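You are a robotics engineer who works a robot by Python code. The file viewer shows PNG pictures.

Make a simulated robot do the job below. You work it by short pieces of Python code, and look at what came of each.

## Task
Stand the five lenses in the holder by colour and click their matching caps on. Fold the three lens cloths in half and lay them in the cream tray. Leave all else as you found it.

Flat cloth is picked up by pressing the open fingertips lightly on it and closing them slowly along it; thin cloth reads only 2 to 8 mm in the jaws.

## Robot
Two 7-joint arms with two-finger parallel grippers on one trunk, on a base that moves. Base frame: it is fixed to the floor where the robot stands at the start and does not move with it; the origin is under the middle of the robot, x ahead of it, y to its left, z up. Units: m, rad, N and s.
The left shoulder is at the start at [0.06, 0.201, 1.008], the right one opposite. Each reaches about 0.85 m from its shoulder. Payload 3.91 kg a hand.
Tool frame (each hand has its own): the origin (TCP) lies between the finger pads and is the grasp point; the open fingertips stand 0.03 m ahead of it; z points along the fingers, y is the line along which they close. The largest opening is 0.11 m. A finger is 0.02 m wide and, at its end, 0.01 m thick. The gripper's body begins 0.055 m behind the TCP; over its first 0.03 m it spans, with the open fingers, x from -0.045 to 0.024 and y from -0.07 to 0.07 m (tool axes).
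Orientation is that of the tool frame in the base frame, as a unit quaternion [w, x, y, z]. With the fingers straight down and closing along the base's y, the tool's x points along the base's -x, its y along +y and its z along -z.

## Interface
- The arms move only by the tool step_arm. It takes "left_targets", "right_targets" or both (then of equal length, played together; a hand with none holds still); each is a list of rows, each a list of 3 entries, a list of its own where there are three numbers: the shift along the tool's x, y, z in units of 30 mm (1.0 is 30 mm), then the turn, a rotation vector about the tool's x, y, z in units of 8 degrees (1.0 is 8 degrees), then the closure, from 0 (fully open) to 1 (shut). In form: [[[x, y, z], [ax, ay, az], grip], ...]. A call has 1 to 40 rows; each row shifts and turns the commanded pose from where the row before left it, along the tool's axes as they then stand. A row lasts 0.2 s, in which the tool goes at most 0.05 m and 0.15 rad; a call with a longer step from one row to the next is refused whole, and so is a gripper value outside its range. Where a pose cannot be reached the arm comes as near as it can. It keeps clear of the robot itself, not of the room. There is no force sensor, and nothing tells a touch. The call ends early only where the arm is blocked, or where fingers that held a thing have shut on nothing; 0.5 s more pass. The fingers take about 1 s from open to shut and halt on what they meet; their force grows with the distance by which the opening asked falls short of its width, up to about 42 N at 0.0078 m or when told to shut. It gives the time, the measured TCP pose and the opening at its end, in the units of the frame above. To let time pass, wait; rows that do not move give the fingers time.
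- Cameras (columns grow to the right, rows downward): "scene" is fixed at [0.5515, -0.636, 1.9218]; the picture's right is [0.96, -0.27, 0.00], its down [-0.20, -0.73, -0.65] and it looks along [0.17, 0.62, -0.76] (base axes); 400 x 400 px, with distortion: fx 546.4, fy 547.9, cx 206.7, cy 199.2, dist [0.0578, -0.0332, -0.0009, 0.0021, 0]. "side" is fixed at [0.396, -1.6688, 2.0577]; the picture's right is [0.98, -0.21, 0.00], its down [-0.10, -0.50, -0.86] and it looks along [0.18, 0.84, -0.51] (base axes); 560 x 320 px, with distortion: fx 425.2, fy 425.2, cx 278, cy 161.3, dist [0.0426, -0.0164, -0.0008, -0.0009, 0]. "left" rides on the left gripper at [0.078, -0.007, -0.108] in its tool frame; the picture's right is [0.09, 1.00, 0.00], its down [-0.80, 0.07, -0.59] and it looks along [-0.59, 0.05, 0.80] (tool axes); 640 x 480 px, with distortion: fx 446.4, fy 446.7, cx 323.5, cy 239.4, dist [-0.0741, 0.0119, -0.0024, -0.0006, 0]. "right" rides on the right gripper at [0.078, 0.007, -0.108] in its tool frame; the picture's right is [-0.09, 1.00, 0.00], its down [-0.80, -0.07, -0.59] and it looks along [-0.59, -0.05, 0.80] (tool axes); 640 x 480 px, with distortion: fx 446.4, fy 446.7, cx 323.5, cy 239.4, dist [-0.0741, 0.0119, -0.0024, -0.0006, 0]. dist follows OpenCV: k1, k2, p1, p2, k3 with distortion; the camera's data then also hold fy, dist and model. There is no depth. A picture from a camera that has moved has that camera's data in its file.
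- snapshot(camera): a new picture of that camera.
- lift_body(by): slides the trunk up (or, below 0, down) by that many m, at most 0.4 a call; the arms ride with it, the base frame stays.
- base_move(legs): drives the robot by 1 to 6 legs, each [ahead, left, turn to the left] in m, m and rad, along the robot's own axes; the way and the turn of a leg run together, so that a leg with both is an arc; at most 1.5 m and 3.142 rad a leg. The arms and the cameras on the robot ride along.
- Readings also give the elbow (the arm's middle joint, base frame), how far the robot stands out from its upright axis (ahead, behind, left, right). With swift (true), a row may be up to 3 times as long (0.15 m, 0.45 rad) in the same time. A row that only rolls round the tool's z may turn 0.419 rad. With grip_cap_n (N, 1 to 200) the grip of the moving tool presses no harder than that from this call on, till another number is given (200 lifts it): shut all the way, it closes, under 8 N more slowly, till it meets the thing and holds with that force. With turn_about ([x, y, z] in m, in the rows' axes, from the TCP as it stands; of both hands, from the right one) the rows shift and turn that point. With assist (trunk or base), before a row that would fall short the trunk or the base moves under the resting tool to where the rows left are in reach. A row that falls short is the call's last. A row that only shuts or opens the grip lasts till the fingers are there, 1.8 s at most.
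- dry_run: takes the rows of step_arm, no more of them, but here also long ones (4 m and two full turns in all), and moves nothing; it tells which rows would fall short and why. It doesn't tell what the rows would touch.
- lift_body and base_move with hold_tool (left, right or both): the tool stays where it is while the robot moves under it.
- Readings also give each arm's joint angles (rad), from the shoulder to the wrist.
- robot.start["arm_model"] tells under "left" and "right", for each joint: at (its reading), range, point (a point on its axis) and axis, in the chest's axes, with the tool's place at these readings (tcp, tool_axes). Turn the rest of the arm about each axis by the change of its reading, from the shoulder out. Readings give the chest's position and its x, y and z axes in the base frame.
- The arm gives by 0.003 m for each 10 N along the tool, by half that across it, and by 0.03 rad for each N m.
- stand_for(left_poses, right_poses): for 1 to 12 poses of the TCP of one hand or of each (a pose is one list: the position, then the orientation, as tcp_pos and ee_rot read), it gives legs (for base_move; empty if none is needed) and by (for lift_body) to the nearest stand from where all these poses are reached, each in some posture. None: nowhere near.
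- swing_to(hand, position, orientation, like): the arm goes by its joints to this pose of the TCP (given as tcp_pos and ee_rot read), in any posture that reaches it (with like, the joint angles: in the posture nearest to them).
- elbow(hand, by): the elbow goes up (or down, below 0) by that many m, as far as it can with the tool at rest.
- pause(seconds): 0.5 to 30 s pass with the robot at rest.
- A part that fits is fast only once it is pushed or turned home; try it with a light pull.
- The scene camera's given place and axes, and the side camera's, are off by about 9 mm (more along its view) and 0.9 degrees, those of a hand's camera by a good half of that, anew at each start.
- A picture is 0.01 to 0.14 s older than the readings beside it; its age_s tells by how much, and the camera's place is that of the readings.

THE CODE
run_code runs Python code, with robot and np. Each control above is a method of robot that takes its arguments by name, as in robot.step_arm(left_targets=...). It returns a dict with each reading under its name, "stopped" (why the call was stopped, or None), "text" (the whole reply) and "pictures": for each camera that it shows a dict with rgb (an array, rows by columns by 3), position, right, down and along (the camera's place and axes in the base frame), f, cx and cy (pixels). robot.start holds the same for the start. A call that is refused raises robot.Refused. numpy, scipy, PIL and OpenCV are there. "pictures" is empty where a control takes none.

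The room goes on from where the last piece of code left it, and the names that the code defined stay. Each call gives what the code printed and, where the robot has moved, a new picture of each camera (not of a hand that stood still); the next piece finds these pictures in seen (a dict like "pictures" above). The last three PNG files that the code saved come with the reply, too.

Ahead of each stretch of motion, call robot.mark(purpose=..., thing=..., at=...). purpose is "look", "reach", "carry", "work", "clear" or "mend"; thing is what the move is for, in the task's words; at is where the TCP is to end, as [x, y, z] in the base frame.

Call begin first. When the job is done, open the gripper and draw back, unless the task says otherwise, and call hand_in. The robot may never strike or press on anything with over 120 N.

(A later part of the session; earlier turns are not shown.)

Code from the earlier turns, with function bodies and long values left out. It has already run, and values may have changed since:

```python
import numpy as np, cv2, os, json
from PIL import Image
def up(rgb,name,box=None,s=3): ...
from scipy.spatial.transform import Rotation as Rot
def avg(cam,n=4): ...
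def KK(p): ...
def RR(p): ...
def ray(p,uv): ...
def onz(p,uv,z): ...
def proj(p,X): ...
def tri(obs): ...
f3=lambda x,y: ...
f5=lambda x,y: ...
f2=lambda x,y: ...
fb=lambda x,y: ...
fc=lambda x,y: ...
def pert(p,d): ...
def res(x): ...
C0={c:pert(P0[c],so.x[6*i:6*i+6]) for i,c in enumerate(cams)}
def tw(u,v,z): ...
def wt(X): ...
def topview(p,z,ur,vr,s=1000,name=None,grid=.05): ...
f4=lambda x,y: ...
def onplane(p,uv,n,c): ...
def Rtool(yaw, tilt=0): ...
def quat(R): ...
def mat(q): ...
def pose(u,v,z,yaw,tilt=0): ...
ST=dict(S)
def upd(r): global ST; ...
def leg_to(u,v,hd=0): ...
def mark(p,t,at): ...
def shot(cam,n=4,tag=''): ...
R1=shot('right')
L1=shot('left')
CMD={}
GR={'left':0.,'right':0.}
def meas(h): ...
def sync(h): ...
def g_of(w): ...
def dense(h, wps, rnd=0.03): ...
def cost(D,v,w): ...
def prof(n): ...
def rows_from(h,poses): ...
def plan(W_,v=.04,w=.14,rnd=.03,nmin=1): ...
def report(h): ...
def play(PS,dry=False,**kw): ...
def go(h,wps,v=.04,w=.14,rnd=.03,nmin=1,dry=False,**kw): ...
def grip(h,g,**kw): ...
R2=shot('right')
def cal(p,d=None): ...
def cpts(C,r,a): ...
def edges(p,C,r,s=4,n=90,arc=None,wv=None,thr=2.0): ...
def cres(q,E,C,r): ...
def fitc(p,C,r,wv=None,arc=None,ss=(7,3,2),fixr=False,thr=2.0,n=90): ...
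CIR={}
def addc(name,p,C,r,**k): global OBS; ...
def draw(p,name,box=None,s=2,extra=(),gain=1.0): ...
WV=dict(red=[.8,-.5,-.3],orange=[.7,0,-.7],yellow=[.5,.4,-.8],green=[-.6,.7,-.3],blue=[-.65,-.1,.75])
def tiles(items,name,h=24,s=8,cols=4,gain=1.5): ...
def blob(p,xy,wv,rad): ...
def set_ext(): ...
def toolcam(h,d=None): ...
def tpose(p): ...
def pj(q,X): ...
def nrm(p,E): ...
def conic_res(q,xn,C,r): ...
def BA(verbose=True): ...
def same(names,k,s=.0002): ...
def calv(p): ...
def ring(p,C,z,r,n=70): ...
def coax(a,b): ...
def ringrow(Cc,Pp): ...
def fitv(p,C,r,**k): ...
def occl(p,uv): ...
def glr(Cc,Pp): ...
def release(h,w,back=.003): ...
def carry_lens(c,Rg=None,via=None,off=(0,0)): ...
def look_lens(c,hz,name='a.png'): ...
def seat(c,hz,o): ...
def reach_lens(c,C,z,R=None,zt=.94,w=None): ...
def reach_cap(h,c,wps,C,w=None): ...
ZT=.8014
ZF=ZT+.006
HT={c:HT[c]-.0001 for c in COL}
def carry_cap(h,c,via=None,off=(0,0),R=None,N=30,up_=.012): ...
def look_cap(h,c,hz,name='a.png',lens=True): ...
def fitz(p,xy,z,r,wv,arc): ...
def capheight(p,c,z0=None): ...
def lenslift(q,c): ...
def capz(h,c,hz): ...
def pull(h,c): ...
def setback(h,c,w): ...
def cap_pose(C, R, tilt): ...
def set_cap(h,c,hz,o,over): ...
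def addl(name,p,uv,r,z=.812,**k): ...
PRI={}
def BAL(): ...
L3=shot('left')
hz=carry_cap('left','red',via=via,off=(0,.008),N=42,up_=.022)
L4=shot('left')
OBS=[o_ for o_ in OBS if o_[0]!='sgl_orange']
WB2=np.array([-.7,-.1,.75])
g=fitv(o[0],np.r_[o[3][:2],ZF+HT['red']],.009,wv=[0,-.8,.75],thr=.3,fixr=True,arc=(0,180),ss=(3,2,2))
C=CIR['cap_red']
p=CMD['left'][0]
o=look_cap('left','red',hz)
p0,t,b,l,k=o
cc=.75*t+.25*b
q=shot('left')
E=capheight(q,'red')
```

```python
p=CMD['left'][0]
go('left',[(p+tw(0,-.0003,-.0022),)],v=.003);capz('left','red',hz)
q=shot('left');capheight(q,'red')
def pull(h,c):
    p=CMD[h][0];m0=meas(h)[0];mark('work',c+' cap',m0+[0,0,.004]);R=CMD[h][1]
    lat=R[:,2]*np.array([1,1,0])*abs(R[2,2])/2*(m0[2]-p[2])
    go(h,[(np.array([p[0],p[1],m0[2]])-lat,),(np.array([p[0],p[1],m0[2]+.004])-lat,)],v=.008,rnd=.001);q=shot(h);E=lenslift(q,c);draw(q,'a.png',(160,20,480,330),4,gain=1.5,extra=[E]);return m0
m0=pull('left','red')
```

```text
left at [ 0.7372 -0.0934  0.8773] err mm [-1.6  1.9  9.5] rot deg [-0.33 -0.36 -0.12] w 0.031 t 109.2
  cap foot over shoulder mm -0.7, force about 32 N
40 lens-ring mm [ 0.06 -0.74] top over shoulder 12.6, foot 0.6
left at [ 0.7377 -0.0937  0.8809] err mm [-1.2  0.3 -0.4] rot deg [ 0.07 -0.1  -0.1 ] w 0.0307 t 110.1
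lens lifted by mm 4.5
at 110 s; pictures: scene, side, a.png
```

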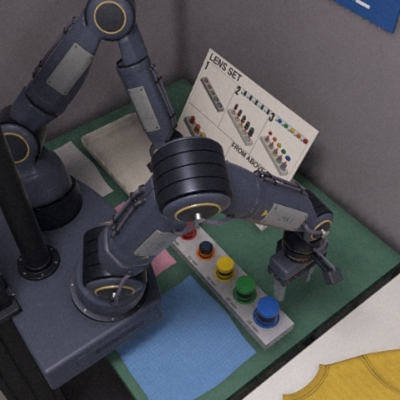

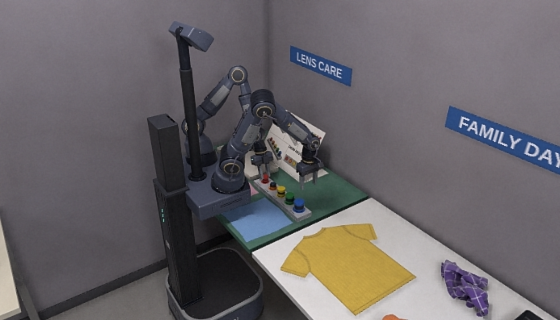

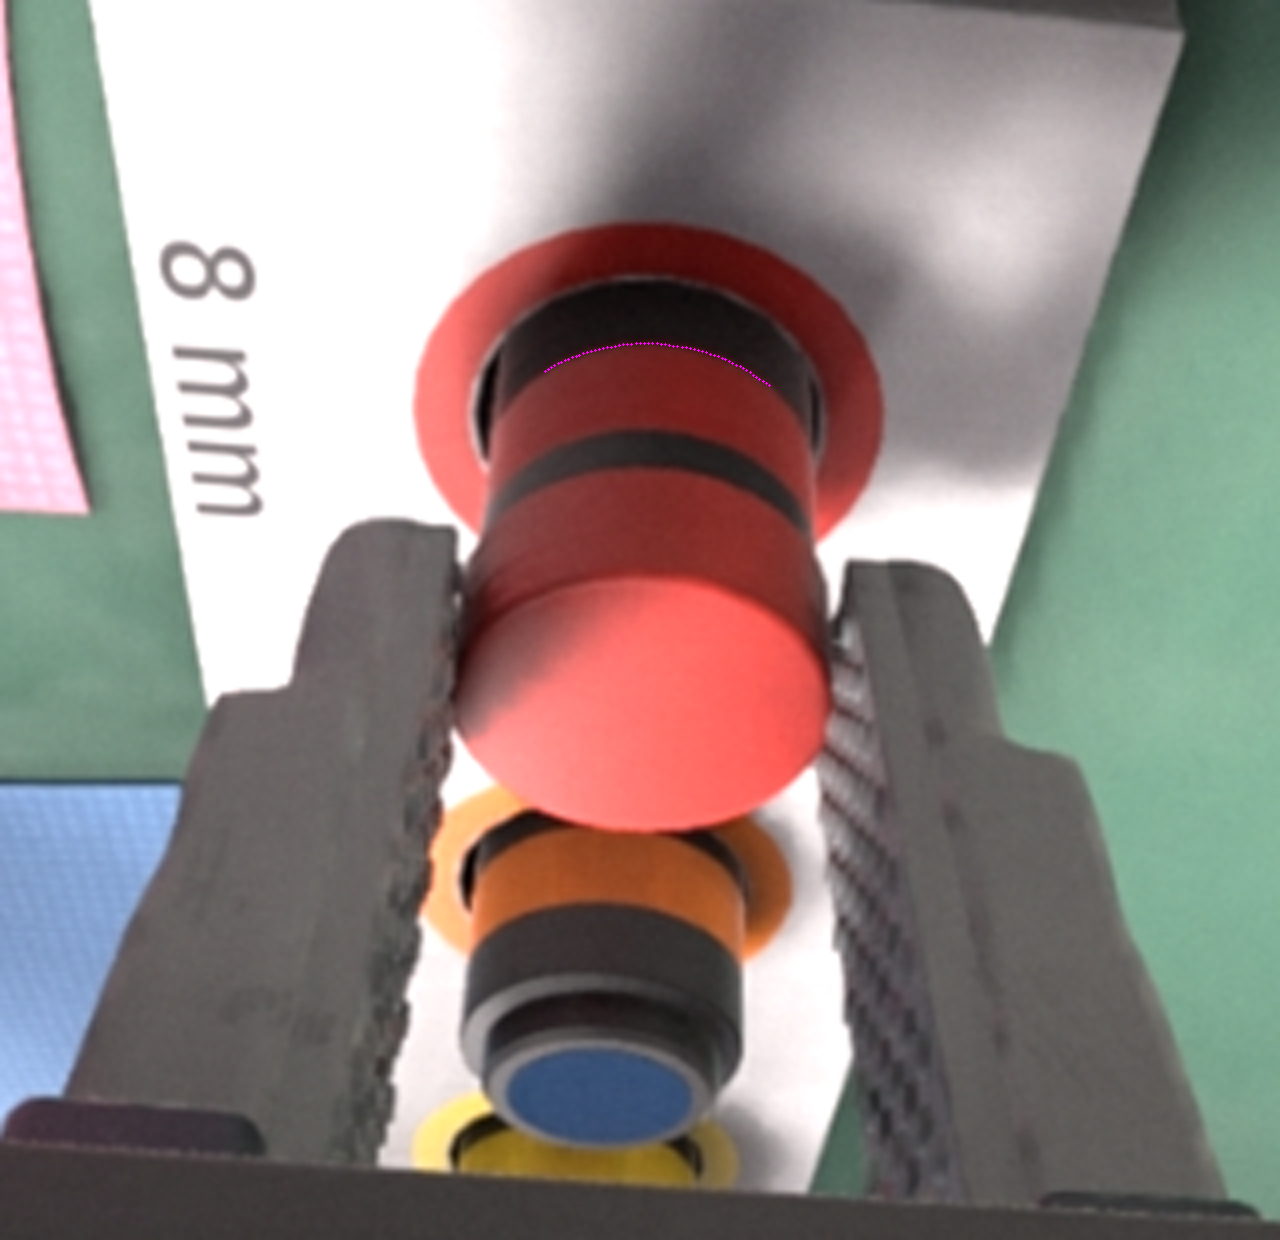

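```python
setback('left','red',.052)
C=CIR['cap_orange'];RO=Rtool(-90,11);T=cap_pose(C,RO,11)+tw(.0008,0,-.0005);p=CMD['left'][0]
wp=[(p+tw(0,.01,.045),),(tw(.86,.27,.92),RO,g_of(.056)),(tw(.95,.294,.91),),(T-RO[:,2]*.06,),(T,)]
go('left',wp,dry=True)
mark('reach','orange cap',T);r=go('left',wp,rnd=.025);print('elbow',wt(r['left_elbow']))
L6=shot('left');t=fitv(L6,C[:3],.0178,ss=(6,3,2));print(wt(t[0]),t[1],wt(tpose(L6)[0]))
draw(L6,'a.png',None,2,gain=1.3,extra=[t[2]])
```

```text
left at [ 0.7375 -0.0938  0.8774] err mm [-1.3  0.2  0.9] rot deg [ 0.07 -0.1  -0.1 ] w 0.0307 t 110.5
left at [ 0.7382 -0.0932  0.8768] err mm [-0.6  0.8 -0.7] rot deg [ 0.1   0.06 -0.12] w 0.0518 t 111.6
every row is in reach
left at [1.0231 0.2797 0.833 ] err mm [-0.4  0.1 -0.6] rot deg [-0.07  0.05 -0.18] w 0.0549 t 116.2
elbow [0.7589 0.3112 1.204 ]
[1.0225 0.2739 0.8119] 0.017788535262458726 [1.0228 0.2796 0.833 ]
at 116 s; pictures: scene, left, side, a.png
```

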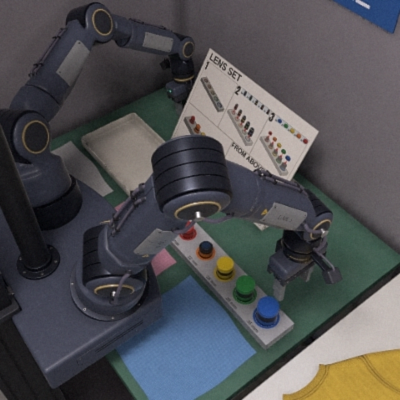

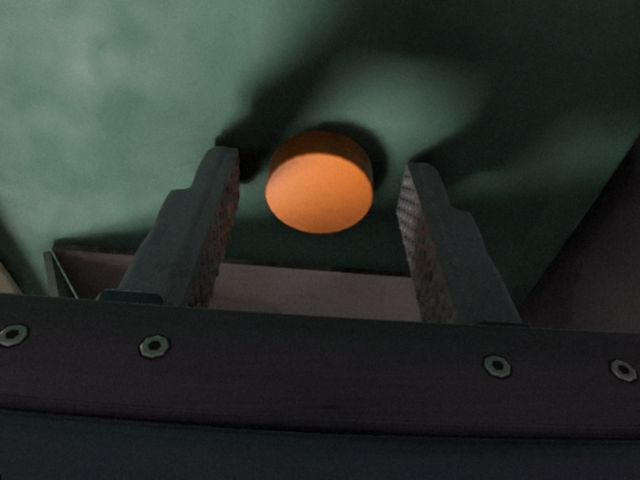

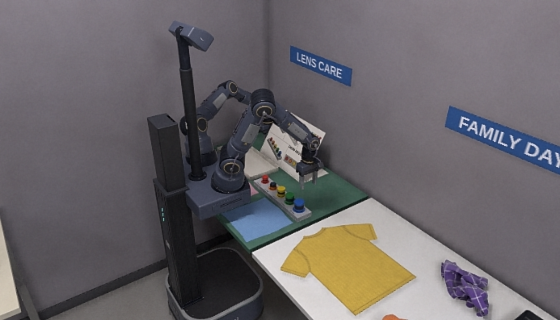

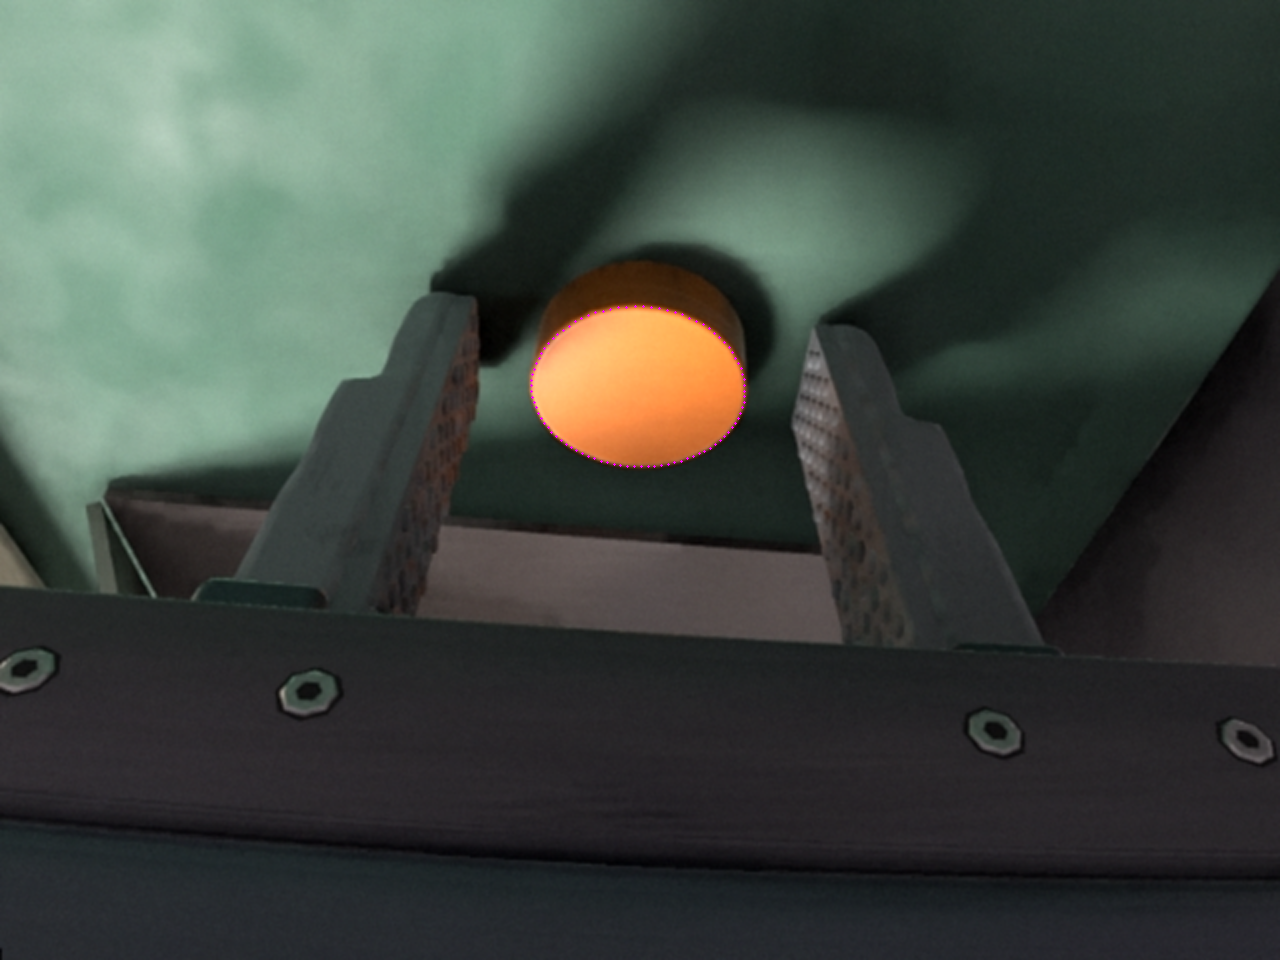

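```python
via=[(tw(1.01,.292,.885),),(tw(.92,.292,.905),),(tw(.81,.21,.915),),(tw(.739,-.169,.922),)]
go('left',via+[(tw(.739,-.169,.895),)],dry=True)
hz=carry_cap('left','orange',via=via,off=(.0026,.0056),N=42,up_=.007)
o=look_cap('left','orange',hz)
```

```text
every row is in reach
left at [1.0234 0.2799 0.8336] err mm [-0.1  0.3  0. ] rot deg [-0.05  0.21 -0.26] w 0.0344 t 117.5
left at [ 0.7372 -0.1683  0.8943] err mm [-1.7  1.  -0.9] rot deg [-0.08  0.06 -0.09] w 0.0344 t 122.4
tcp [ 0.737  -0.1683  0.8944] cap foot z 0.8622 over shoulder 0.0139
cap top [ 0.7371 -0.1738  0.8728] r 0.0178 sd 0.12 n 90
cap foot [ 0.737  -0.1726  0.8625] r 0.0180 sd 0.14 n 85
lens band [ 0.7381 -0.1741  0.8294] r 0.0172 sd 0.12 n 90
ring [ 0.7372 -0.1739  0.8265] r 0.0240 sd 0.12 n 90
at 122 s; pictures: scene, left, side, a.png
```

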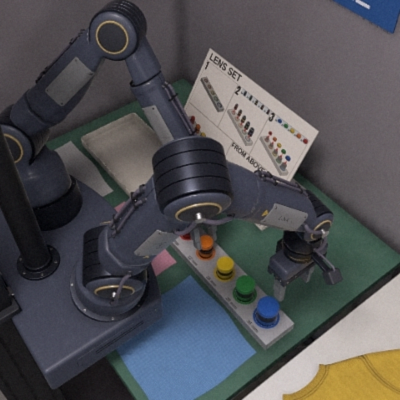

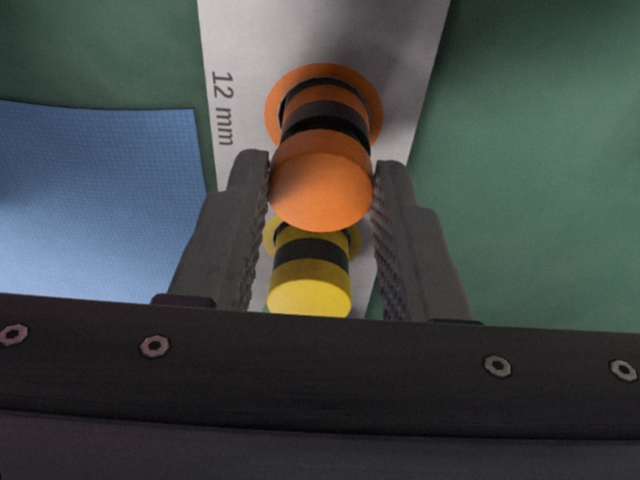

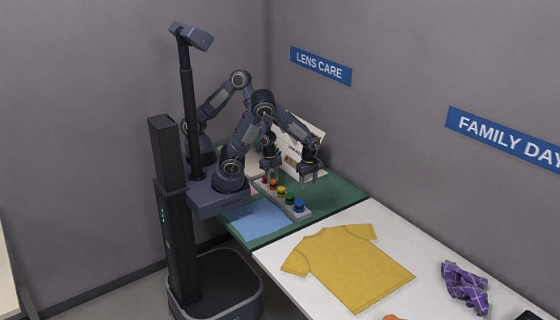

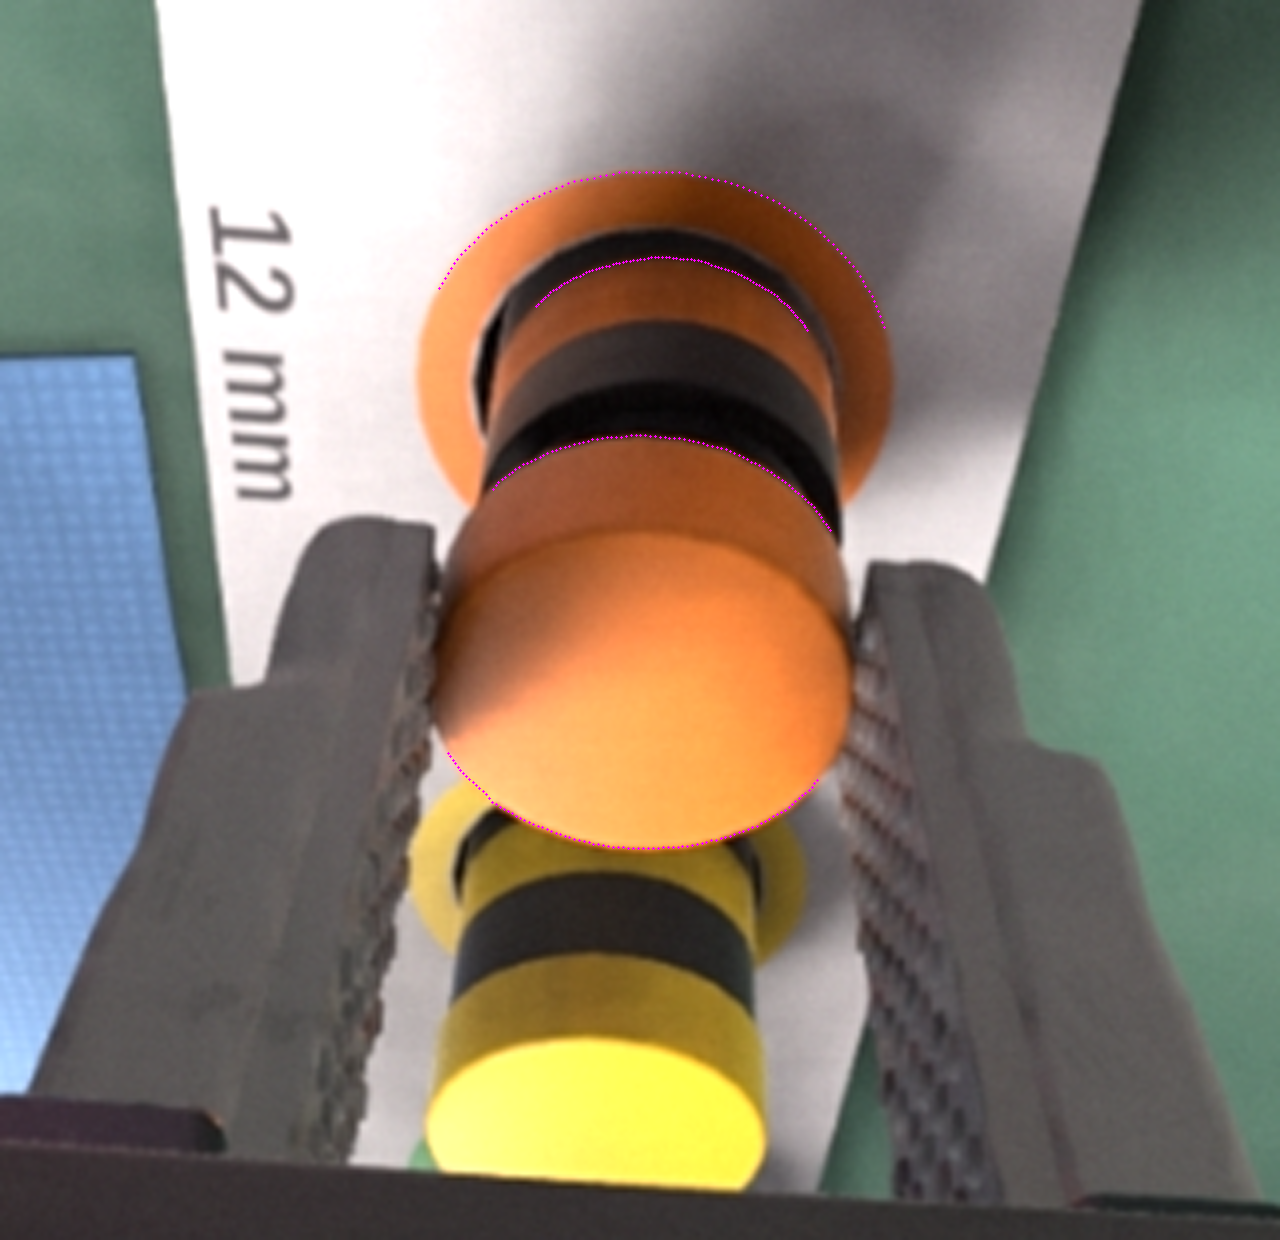

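```python
p0,t,b,l,k=o;cc=.85*t+.15*b
set_cap('left','orange',hz,(p0,cc,cc,l+tw(-.0003,0,0),k),.0092)
q=shot('left');E=capheight(q,'orange');draw(q,'b.png',(160,20,480,330),4,gain=1.5,extra=E)
z,f=capz('left','orange',hz)
if z<.002: m0=pull('left','orange')
```

```text
left at [ 0.7382 -0.1686  0.8834] err mm [-1.4  2.2 10. ] rot deg [-0.43 -0.03 -0.08] w 0.0344 t 123.9
  cap foot over shoulder mm 1.6, force about 33 N
44 lens-ring mm [ 0.86 -0.15] top over shoulder 12.5, foot 0.5
  cap foot over shoulder mm 1.6, force about 33 N
left at [ 0.7376 -0.1686  0.8865] err mm [-2.   1.3 -0.9] rot deg [-0.08  0.06 -0.09] w 0.0344 t 124.8
lens lifted by mm 2.9
at 125 s; pictures: scene, left, side, b.png, a.png
```

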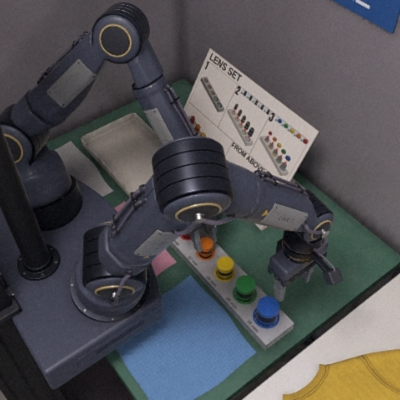

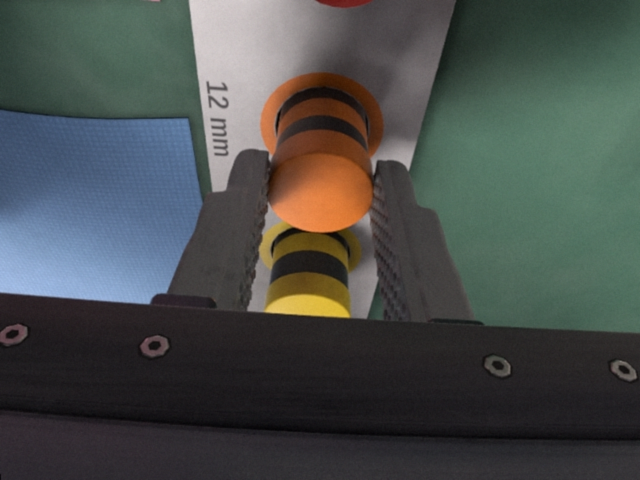

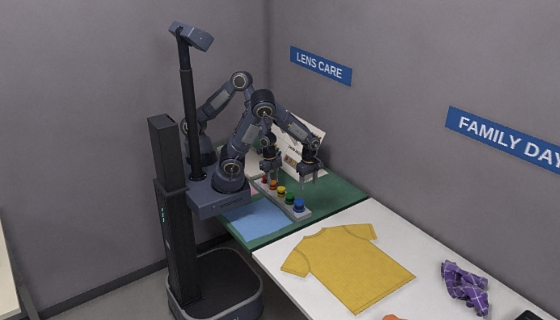

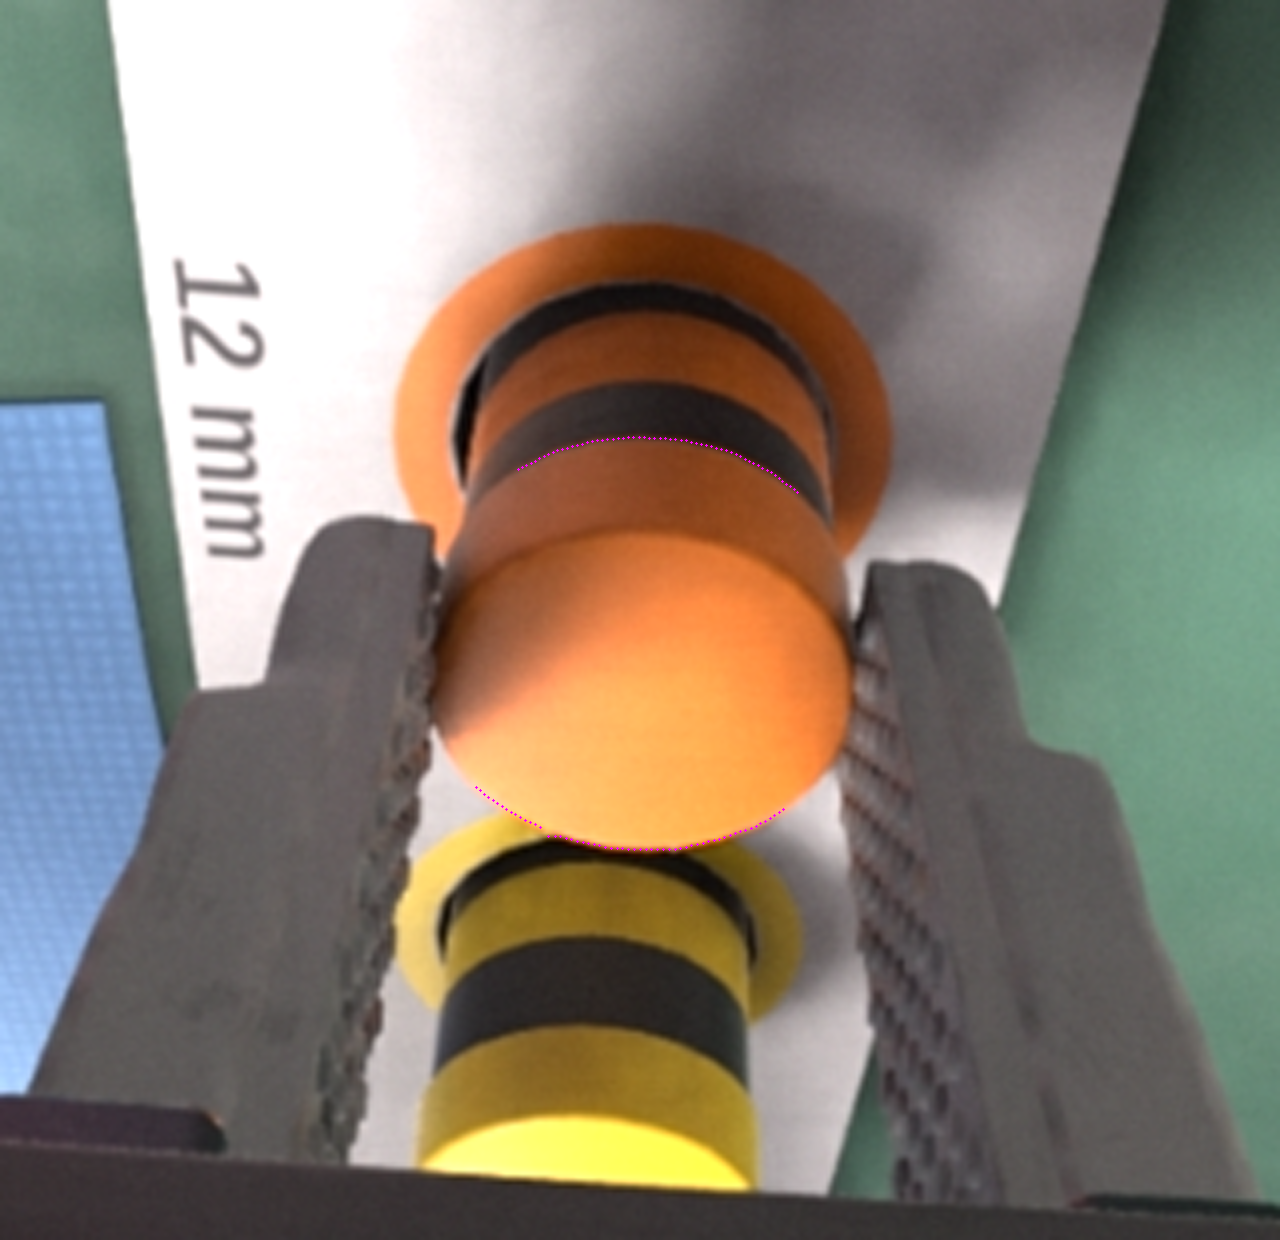

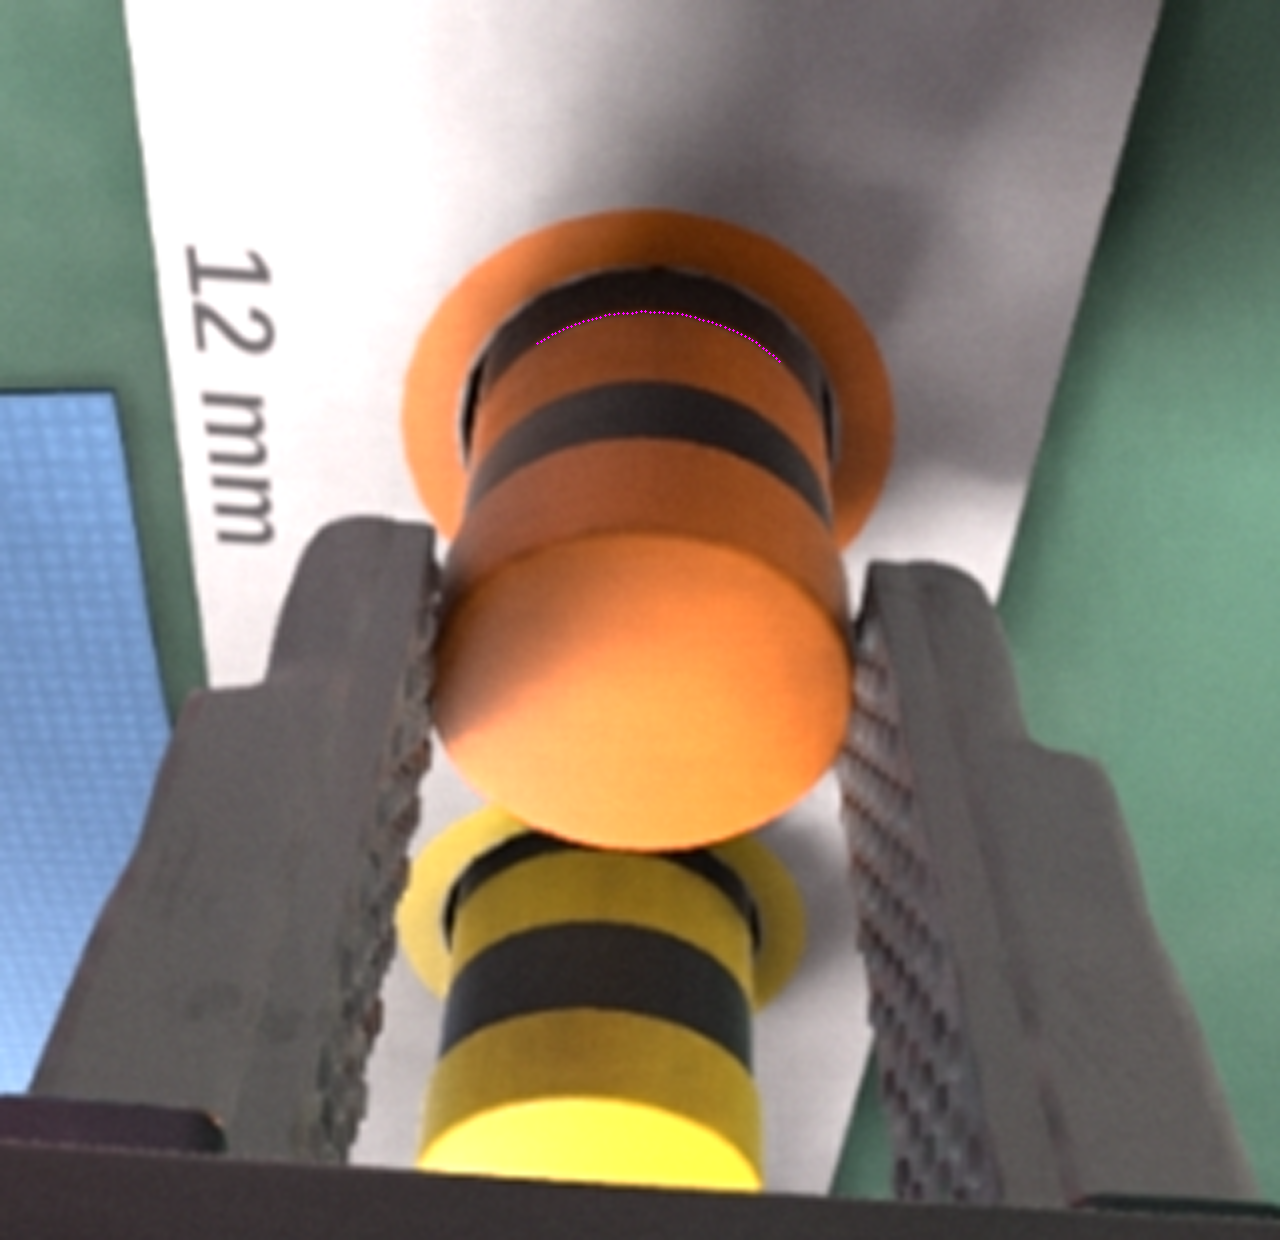

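```python
p=CMD['left'][0];go('left',[(p-[0,0,.0038],)],v=.008);mark('clear','orange cap',tw(.728,-.235,.99));release('left',.056,.001)
p=CMD['left'][0]
PS=plan({'left':[(p+tw(0,.005,.05),),(tw(.729,-.238,.99),Rtool(-90),g_of(.05))],'right':[(tw(.729,-.44,.99),Rtool(90),g_of(.05))]})
play(PS,dry=True);play(PS)
LA=shot('left');RA=shot('right')
lg=leg_to(.232,-.022,hd=0);print(lg)
mark('reach','blue lens cloth',tw(.547,-.21,.833))
OFFS={h:(CMD[h][0]-meas(h)[0]) for h in CMD}
r=upd(robot.base_move(legs=[lg]));print(r['text']);sync('left');sync('right');print(wt(ST['chest position']));report('left');report('right')
LB=shot('left');RB_=shot('right')
up(np.hstack([LA['rgb'],RA['rgb']]),'a.png',None,1)
```

```text
left at [ 0.7379 -0.1689  0.8835] err mm [-1.7  0.9 -0.1] rot deg [-0.08  0.06 -0.09] w 0.0344 t 125.2
left at [ 0.7379 -0.1692  0.8839] err mm [-1.7  0.7 -0.7] rot deg [-0.08  0.06 -0.09] w 0.0564 t 126.4
every row is in reach
left at [ 0.7275 -0.237   0.9899] err mm [-1.5  1.  -0.1] rot deg [ 0.1   0.06 -0.11] w 0.0502 t 128.9
right at [ 0.7287 -0.4399  0.9893] err mm [-0.3  0.1 -0.7] rot deg [ 0.19  0.13 -0.02] w 0.0496 t 128.9
[-0.1815220219922763, 0.033327596623287326, 0.008189740202712792]
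t: 130.8
left_tcp_pos: [0.5856, 0.0269, 0.9895]
left_ee_rot: [-0.001, 0.553, 0.833, 0.0]
left_grip_width: 0.0502
left_joint angles: [-0.946, 0.986, 0.049, 1.545, -0.293, 0.929, -0.37]
left_elbow: [0.41, 0.207, 1.382]
right_tcp_pos: [0.6658, -0.1589, 0.99]
right_ee_rot: [0.0, 0.834, -0.552, 0.001]
right_grip_width: 0.0496
right_joint angles: [0.604, 0.192, 0.096, 2.101, -0.496, 0.733, -1.738]
right_elbow: [0.46, -0.206, 1.428]
trunk travel left (down, up): [-0.572, 0.018]
robot x, y, heading: [0.2233, 0.0684, 0.394]
stands out: [0.38, 0.29, 0.3, 0.49]
chest position: [0.2236, 0.073, 1.1283]
chest axes: [[0.9237, 0.383, -0.0011], [-0.383, 0.9237, 0.0014], [0.0015, -0.0009, 1.0]]
[ 0.2345 -0.0189  1.1283]
left at [ 0.5506 -0.2012  0.9895] err mm [0. 0. 0.] rot deg [0. 0. 0.] w 0.0502 t 130.8
right at [ 0.5529 -0.4035  0.99  ] err mm [0. 0. 0.] rot deg [0. 0. 0.] w 0.0496 t 130.8
at 131 s; pictures: scene, right, left, side, a.png
```

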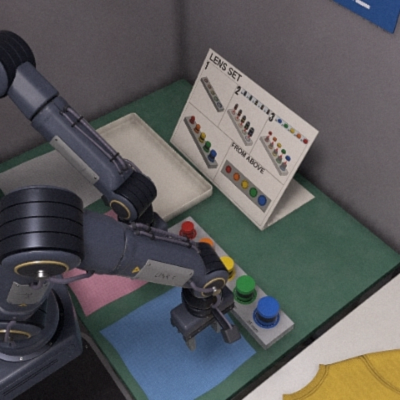

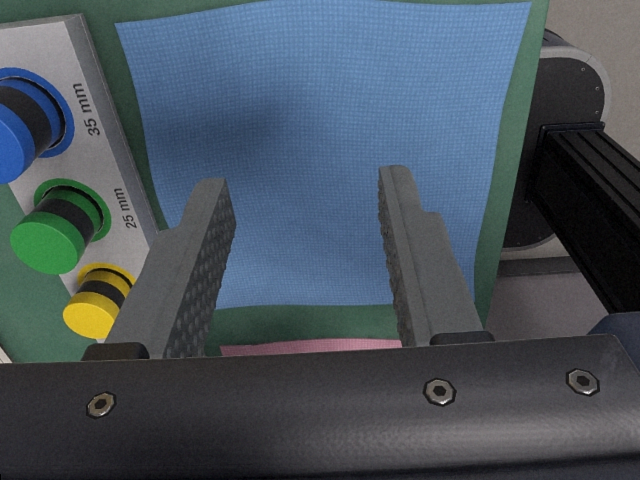

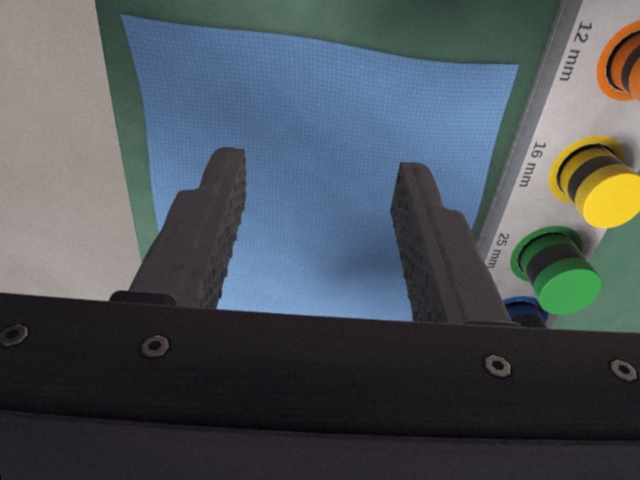

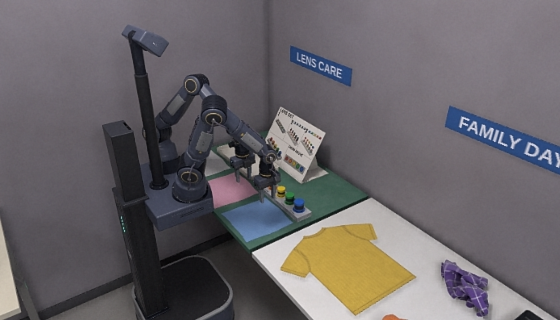

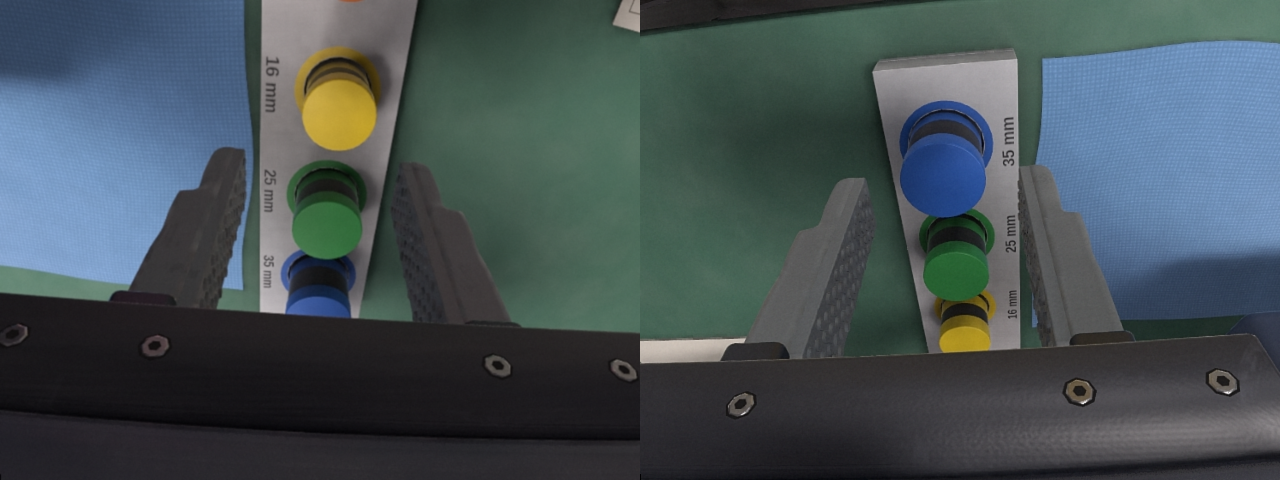

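```python
print('ring check',wt(fitv(LB,CIR['ring_yellow'][:3],.026,wv=WV['yellow'],arc=(80,220),fixr=True,ss=(8,4,2))[0]),wt(fitv(RB_,CIR['ring_green'][:3],.028,wv=WV['green'],arc=(150,290),fixr=True,ss=(8,4,2))[0]))
print('blue corners',wt(onz(cal(LB),[(121,14),(518,65)],.803)),wt(onz(cal(RB_),[(115,24),(532,2)],.803)))
a=topview(cal(LB),.803,(.39,.72),(-.47,-.14),1800,'t1.png',.025);b=topview(cal(RB_),.803,(.39,.72),(-.47,-.14),1800,'t2.png',.025)
Image.fromarray(np.hstack([np.array(Image.open('t1.png')),np.array(Image.open('t2.png'))])).save('a.png');os.remove('t1.png');os.remove('t2.png')
ims=[]
for q,vr in((R2,(-.06,.14)),(R1,(-.06,.14)),(L1,(-.06,.44))):
    topview(calv(q),.828,(.67,.92),vr,1500,'t1.png',.025);ims.append(np.array(Image.open('t1.png')))
os.remove('t1.png');Image.fromarray(np.hstack(ims)).save('b.png')
topview(C0['scene'],.828,(.64,.92),(-.06,.44),2400,'c.png',.025);
```

```text
ring check [ 0.7374 -0.2482  0.8265] [ 0.736  -0.3227  0.8265]
blue corners [[ 0.4254 -0.1836  0.803 ]
 [ 0.6761 -0.1904  0.803 ]] [[ 0.671  -0.4393  0.803 ]
 [ 0.4199 -0.4329  0.803 ]]
at 131 s; pictures: a.png, b.png, c.png
```

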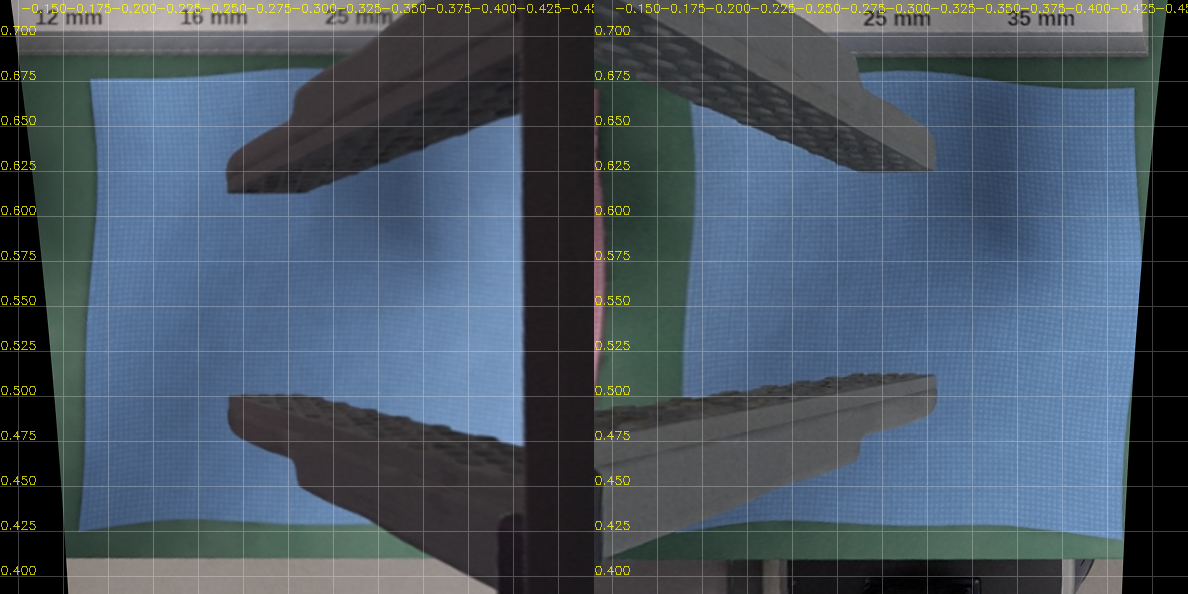

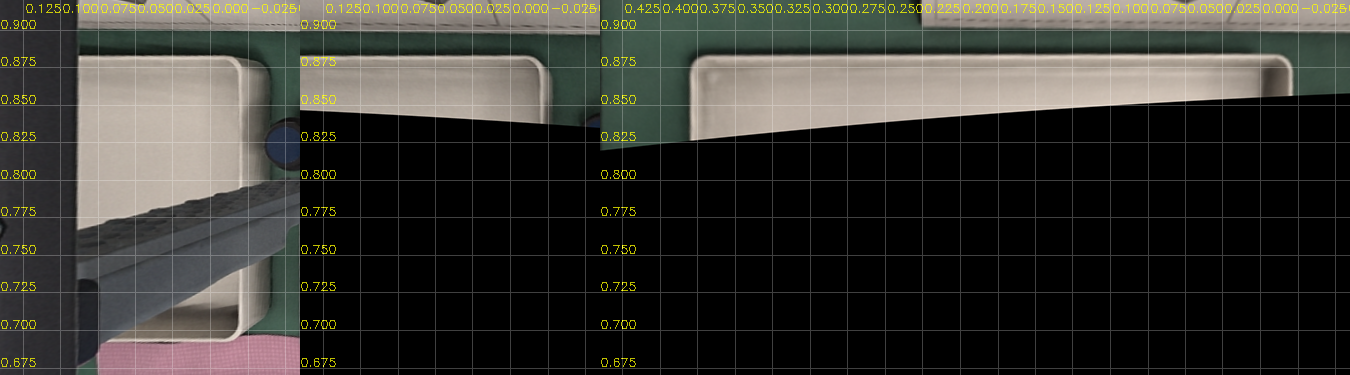

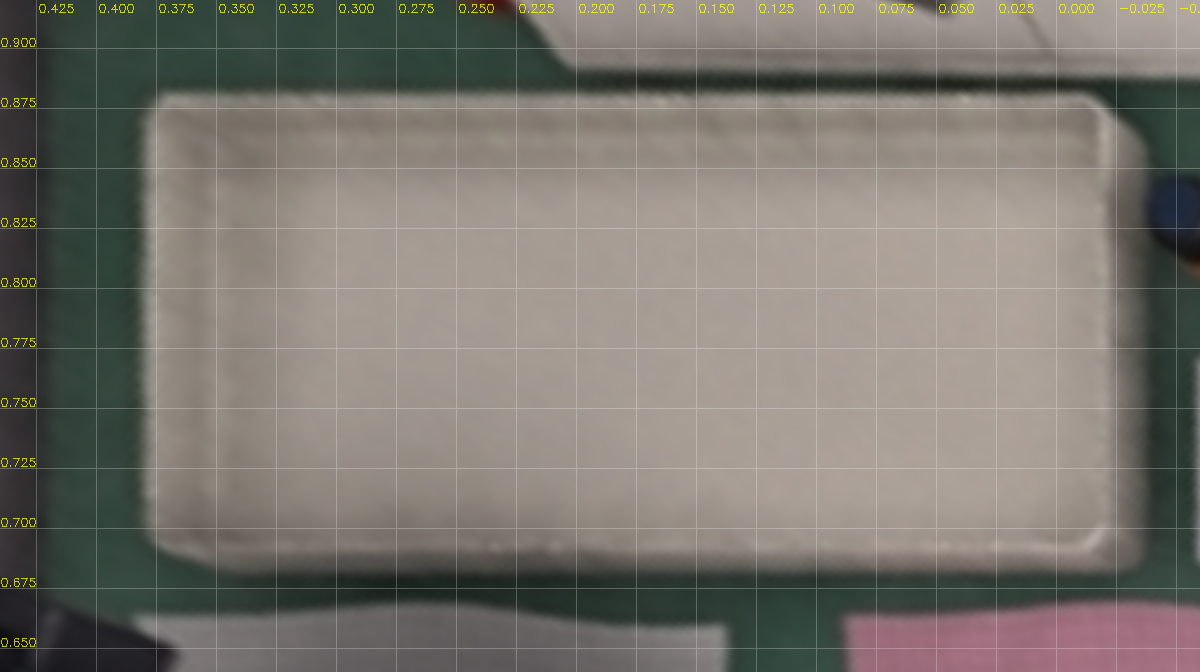

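```python
def report(h):
    p,R=meas(h);e=Rot.from_matrix(R@CMD[h][1].T).as_rotvec()
    print(h,'at',wt(p),'err mm',np.round(wt(p-CMD[h][0])*1e3,1),'rot deg',np.round(np.degrees(wt(e)),2),'w',ST[h+'_grip_width'],'elbow',np.round(wt(ST[h+'_elbow']),3),'t',ST['t'])
YL,YR=Rtool(-90),Rtool(90)
TL,TR=tw(.553,-.212,.8315),tw(.547,-.420,.8315)
PS=plan({'left':[(TL+[0,0,.02],YL)],'right':[(TR+[0,0,.02],YR)]})
for h,T,R in(('left',TL,YL),('right',TR,YR)):
    PS[h]+=[(T+[0,0,dz],R,GR[h]) for dz in(.010,.004,0)]
play(PS,dry=True)
mark('reach','blue lens cloth',TL);play(PS)
def both(name='a.png',g=1.2):
    a,b=shot('left',2),shot('right',2);up(np.clip(np.hstack([a['rgb'][:380],b['rgb'][:380]])*g,0,255),name,None,1);return a,b
```

```text
every row is in reach
left at [ 0.5537 -0.212   0.832 ] err mm [0.7 0.  0.5] rot deg [0.1  0.06 0.14] w 0.0502 elbow [ 0.493 -0.037  1.29 ] t 133.2
right at [ 0.5472 -0.4196  0.8316] err mm [0.2 0.4 0.1] rot deg [-0.06  0.1  -0.27] w 0.0496 elbow [ 0.464 -0.42   1.339] t 133.2
at 133 s; pictures: scene, right, left, side
```

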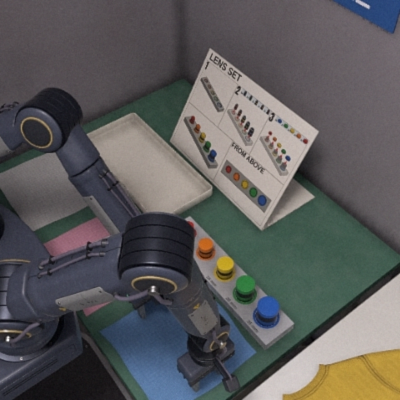

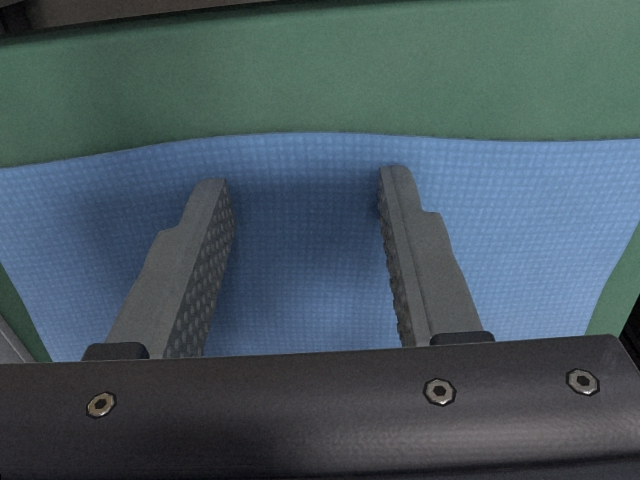

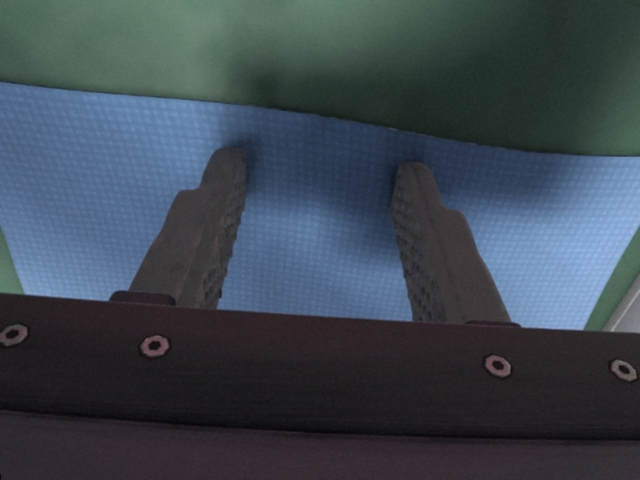

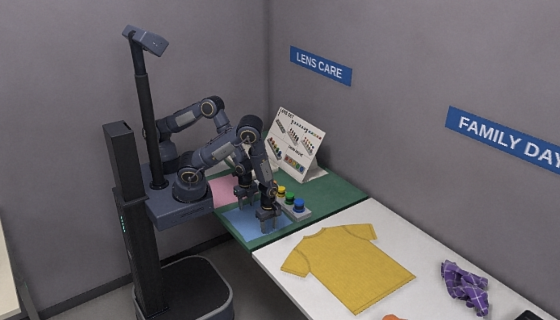

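```python
def shift2(d,g=None): return play({h:[(CMD[h][0]+d,CMD[h][1],GR[h] if g is None else g)] for h in('left','right')})
shift2(np.array([0,0,-.0015]))
```

```text
left at [ 0.5537 -0.212   0.8318] err mm [0.7 0.  1.8] rot deg [0.1  0.06 0.3 ] w 0.0502 elbow [ 0.493 -0.037  1.29 ] t 133.6
right at [ 0.5471 -0.4195  0.8314] err mm [0.1 0.5 1.4] rot deg [-0.06  0.1  -0.27] w 0.0496 elbow [ 0.465 -0.421  1.339] t 133.6
at 134 s; pictures: scene, side
```

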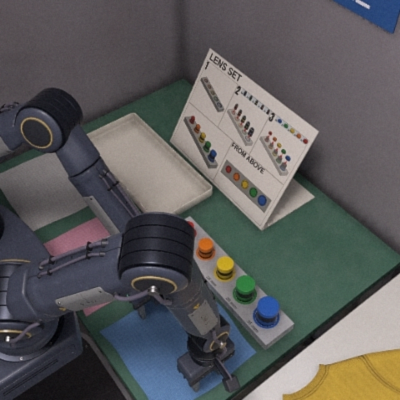

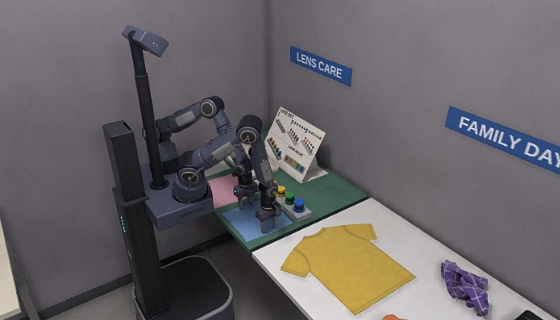

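```python
def pinch(w0,step=.005):
    ws=list(np.arange(w0-step,.006,-step))+[0,0,0]
    return play({h:[(CMD[h][0],CMD[h][1],g_of(w)) for w in ws] for h in('left','right')},grip_cap_n=20)
mark('work','blue lens cloth',TL)
pinch(.05)
```

```text
left at [ 0.5535 -0.2125  0.8318] err mm [ 0.5 -0.5  1.8] rot deg [-0.03 -0.16  0.14] w 0.0025 elbow [ 0.492 -0.038  1.29 ] t 139.3
right at [ 0.5478 -0.4196  0.8314] err mm [0.8 0.4 1.4] rot deg [-0.25 -0.03  0.14] w 0.0025 elbow [ 0.466 -0.418  1.339] t 139.3
at 139 s; pictures: scene, right, left, side
```

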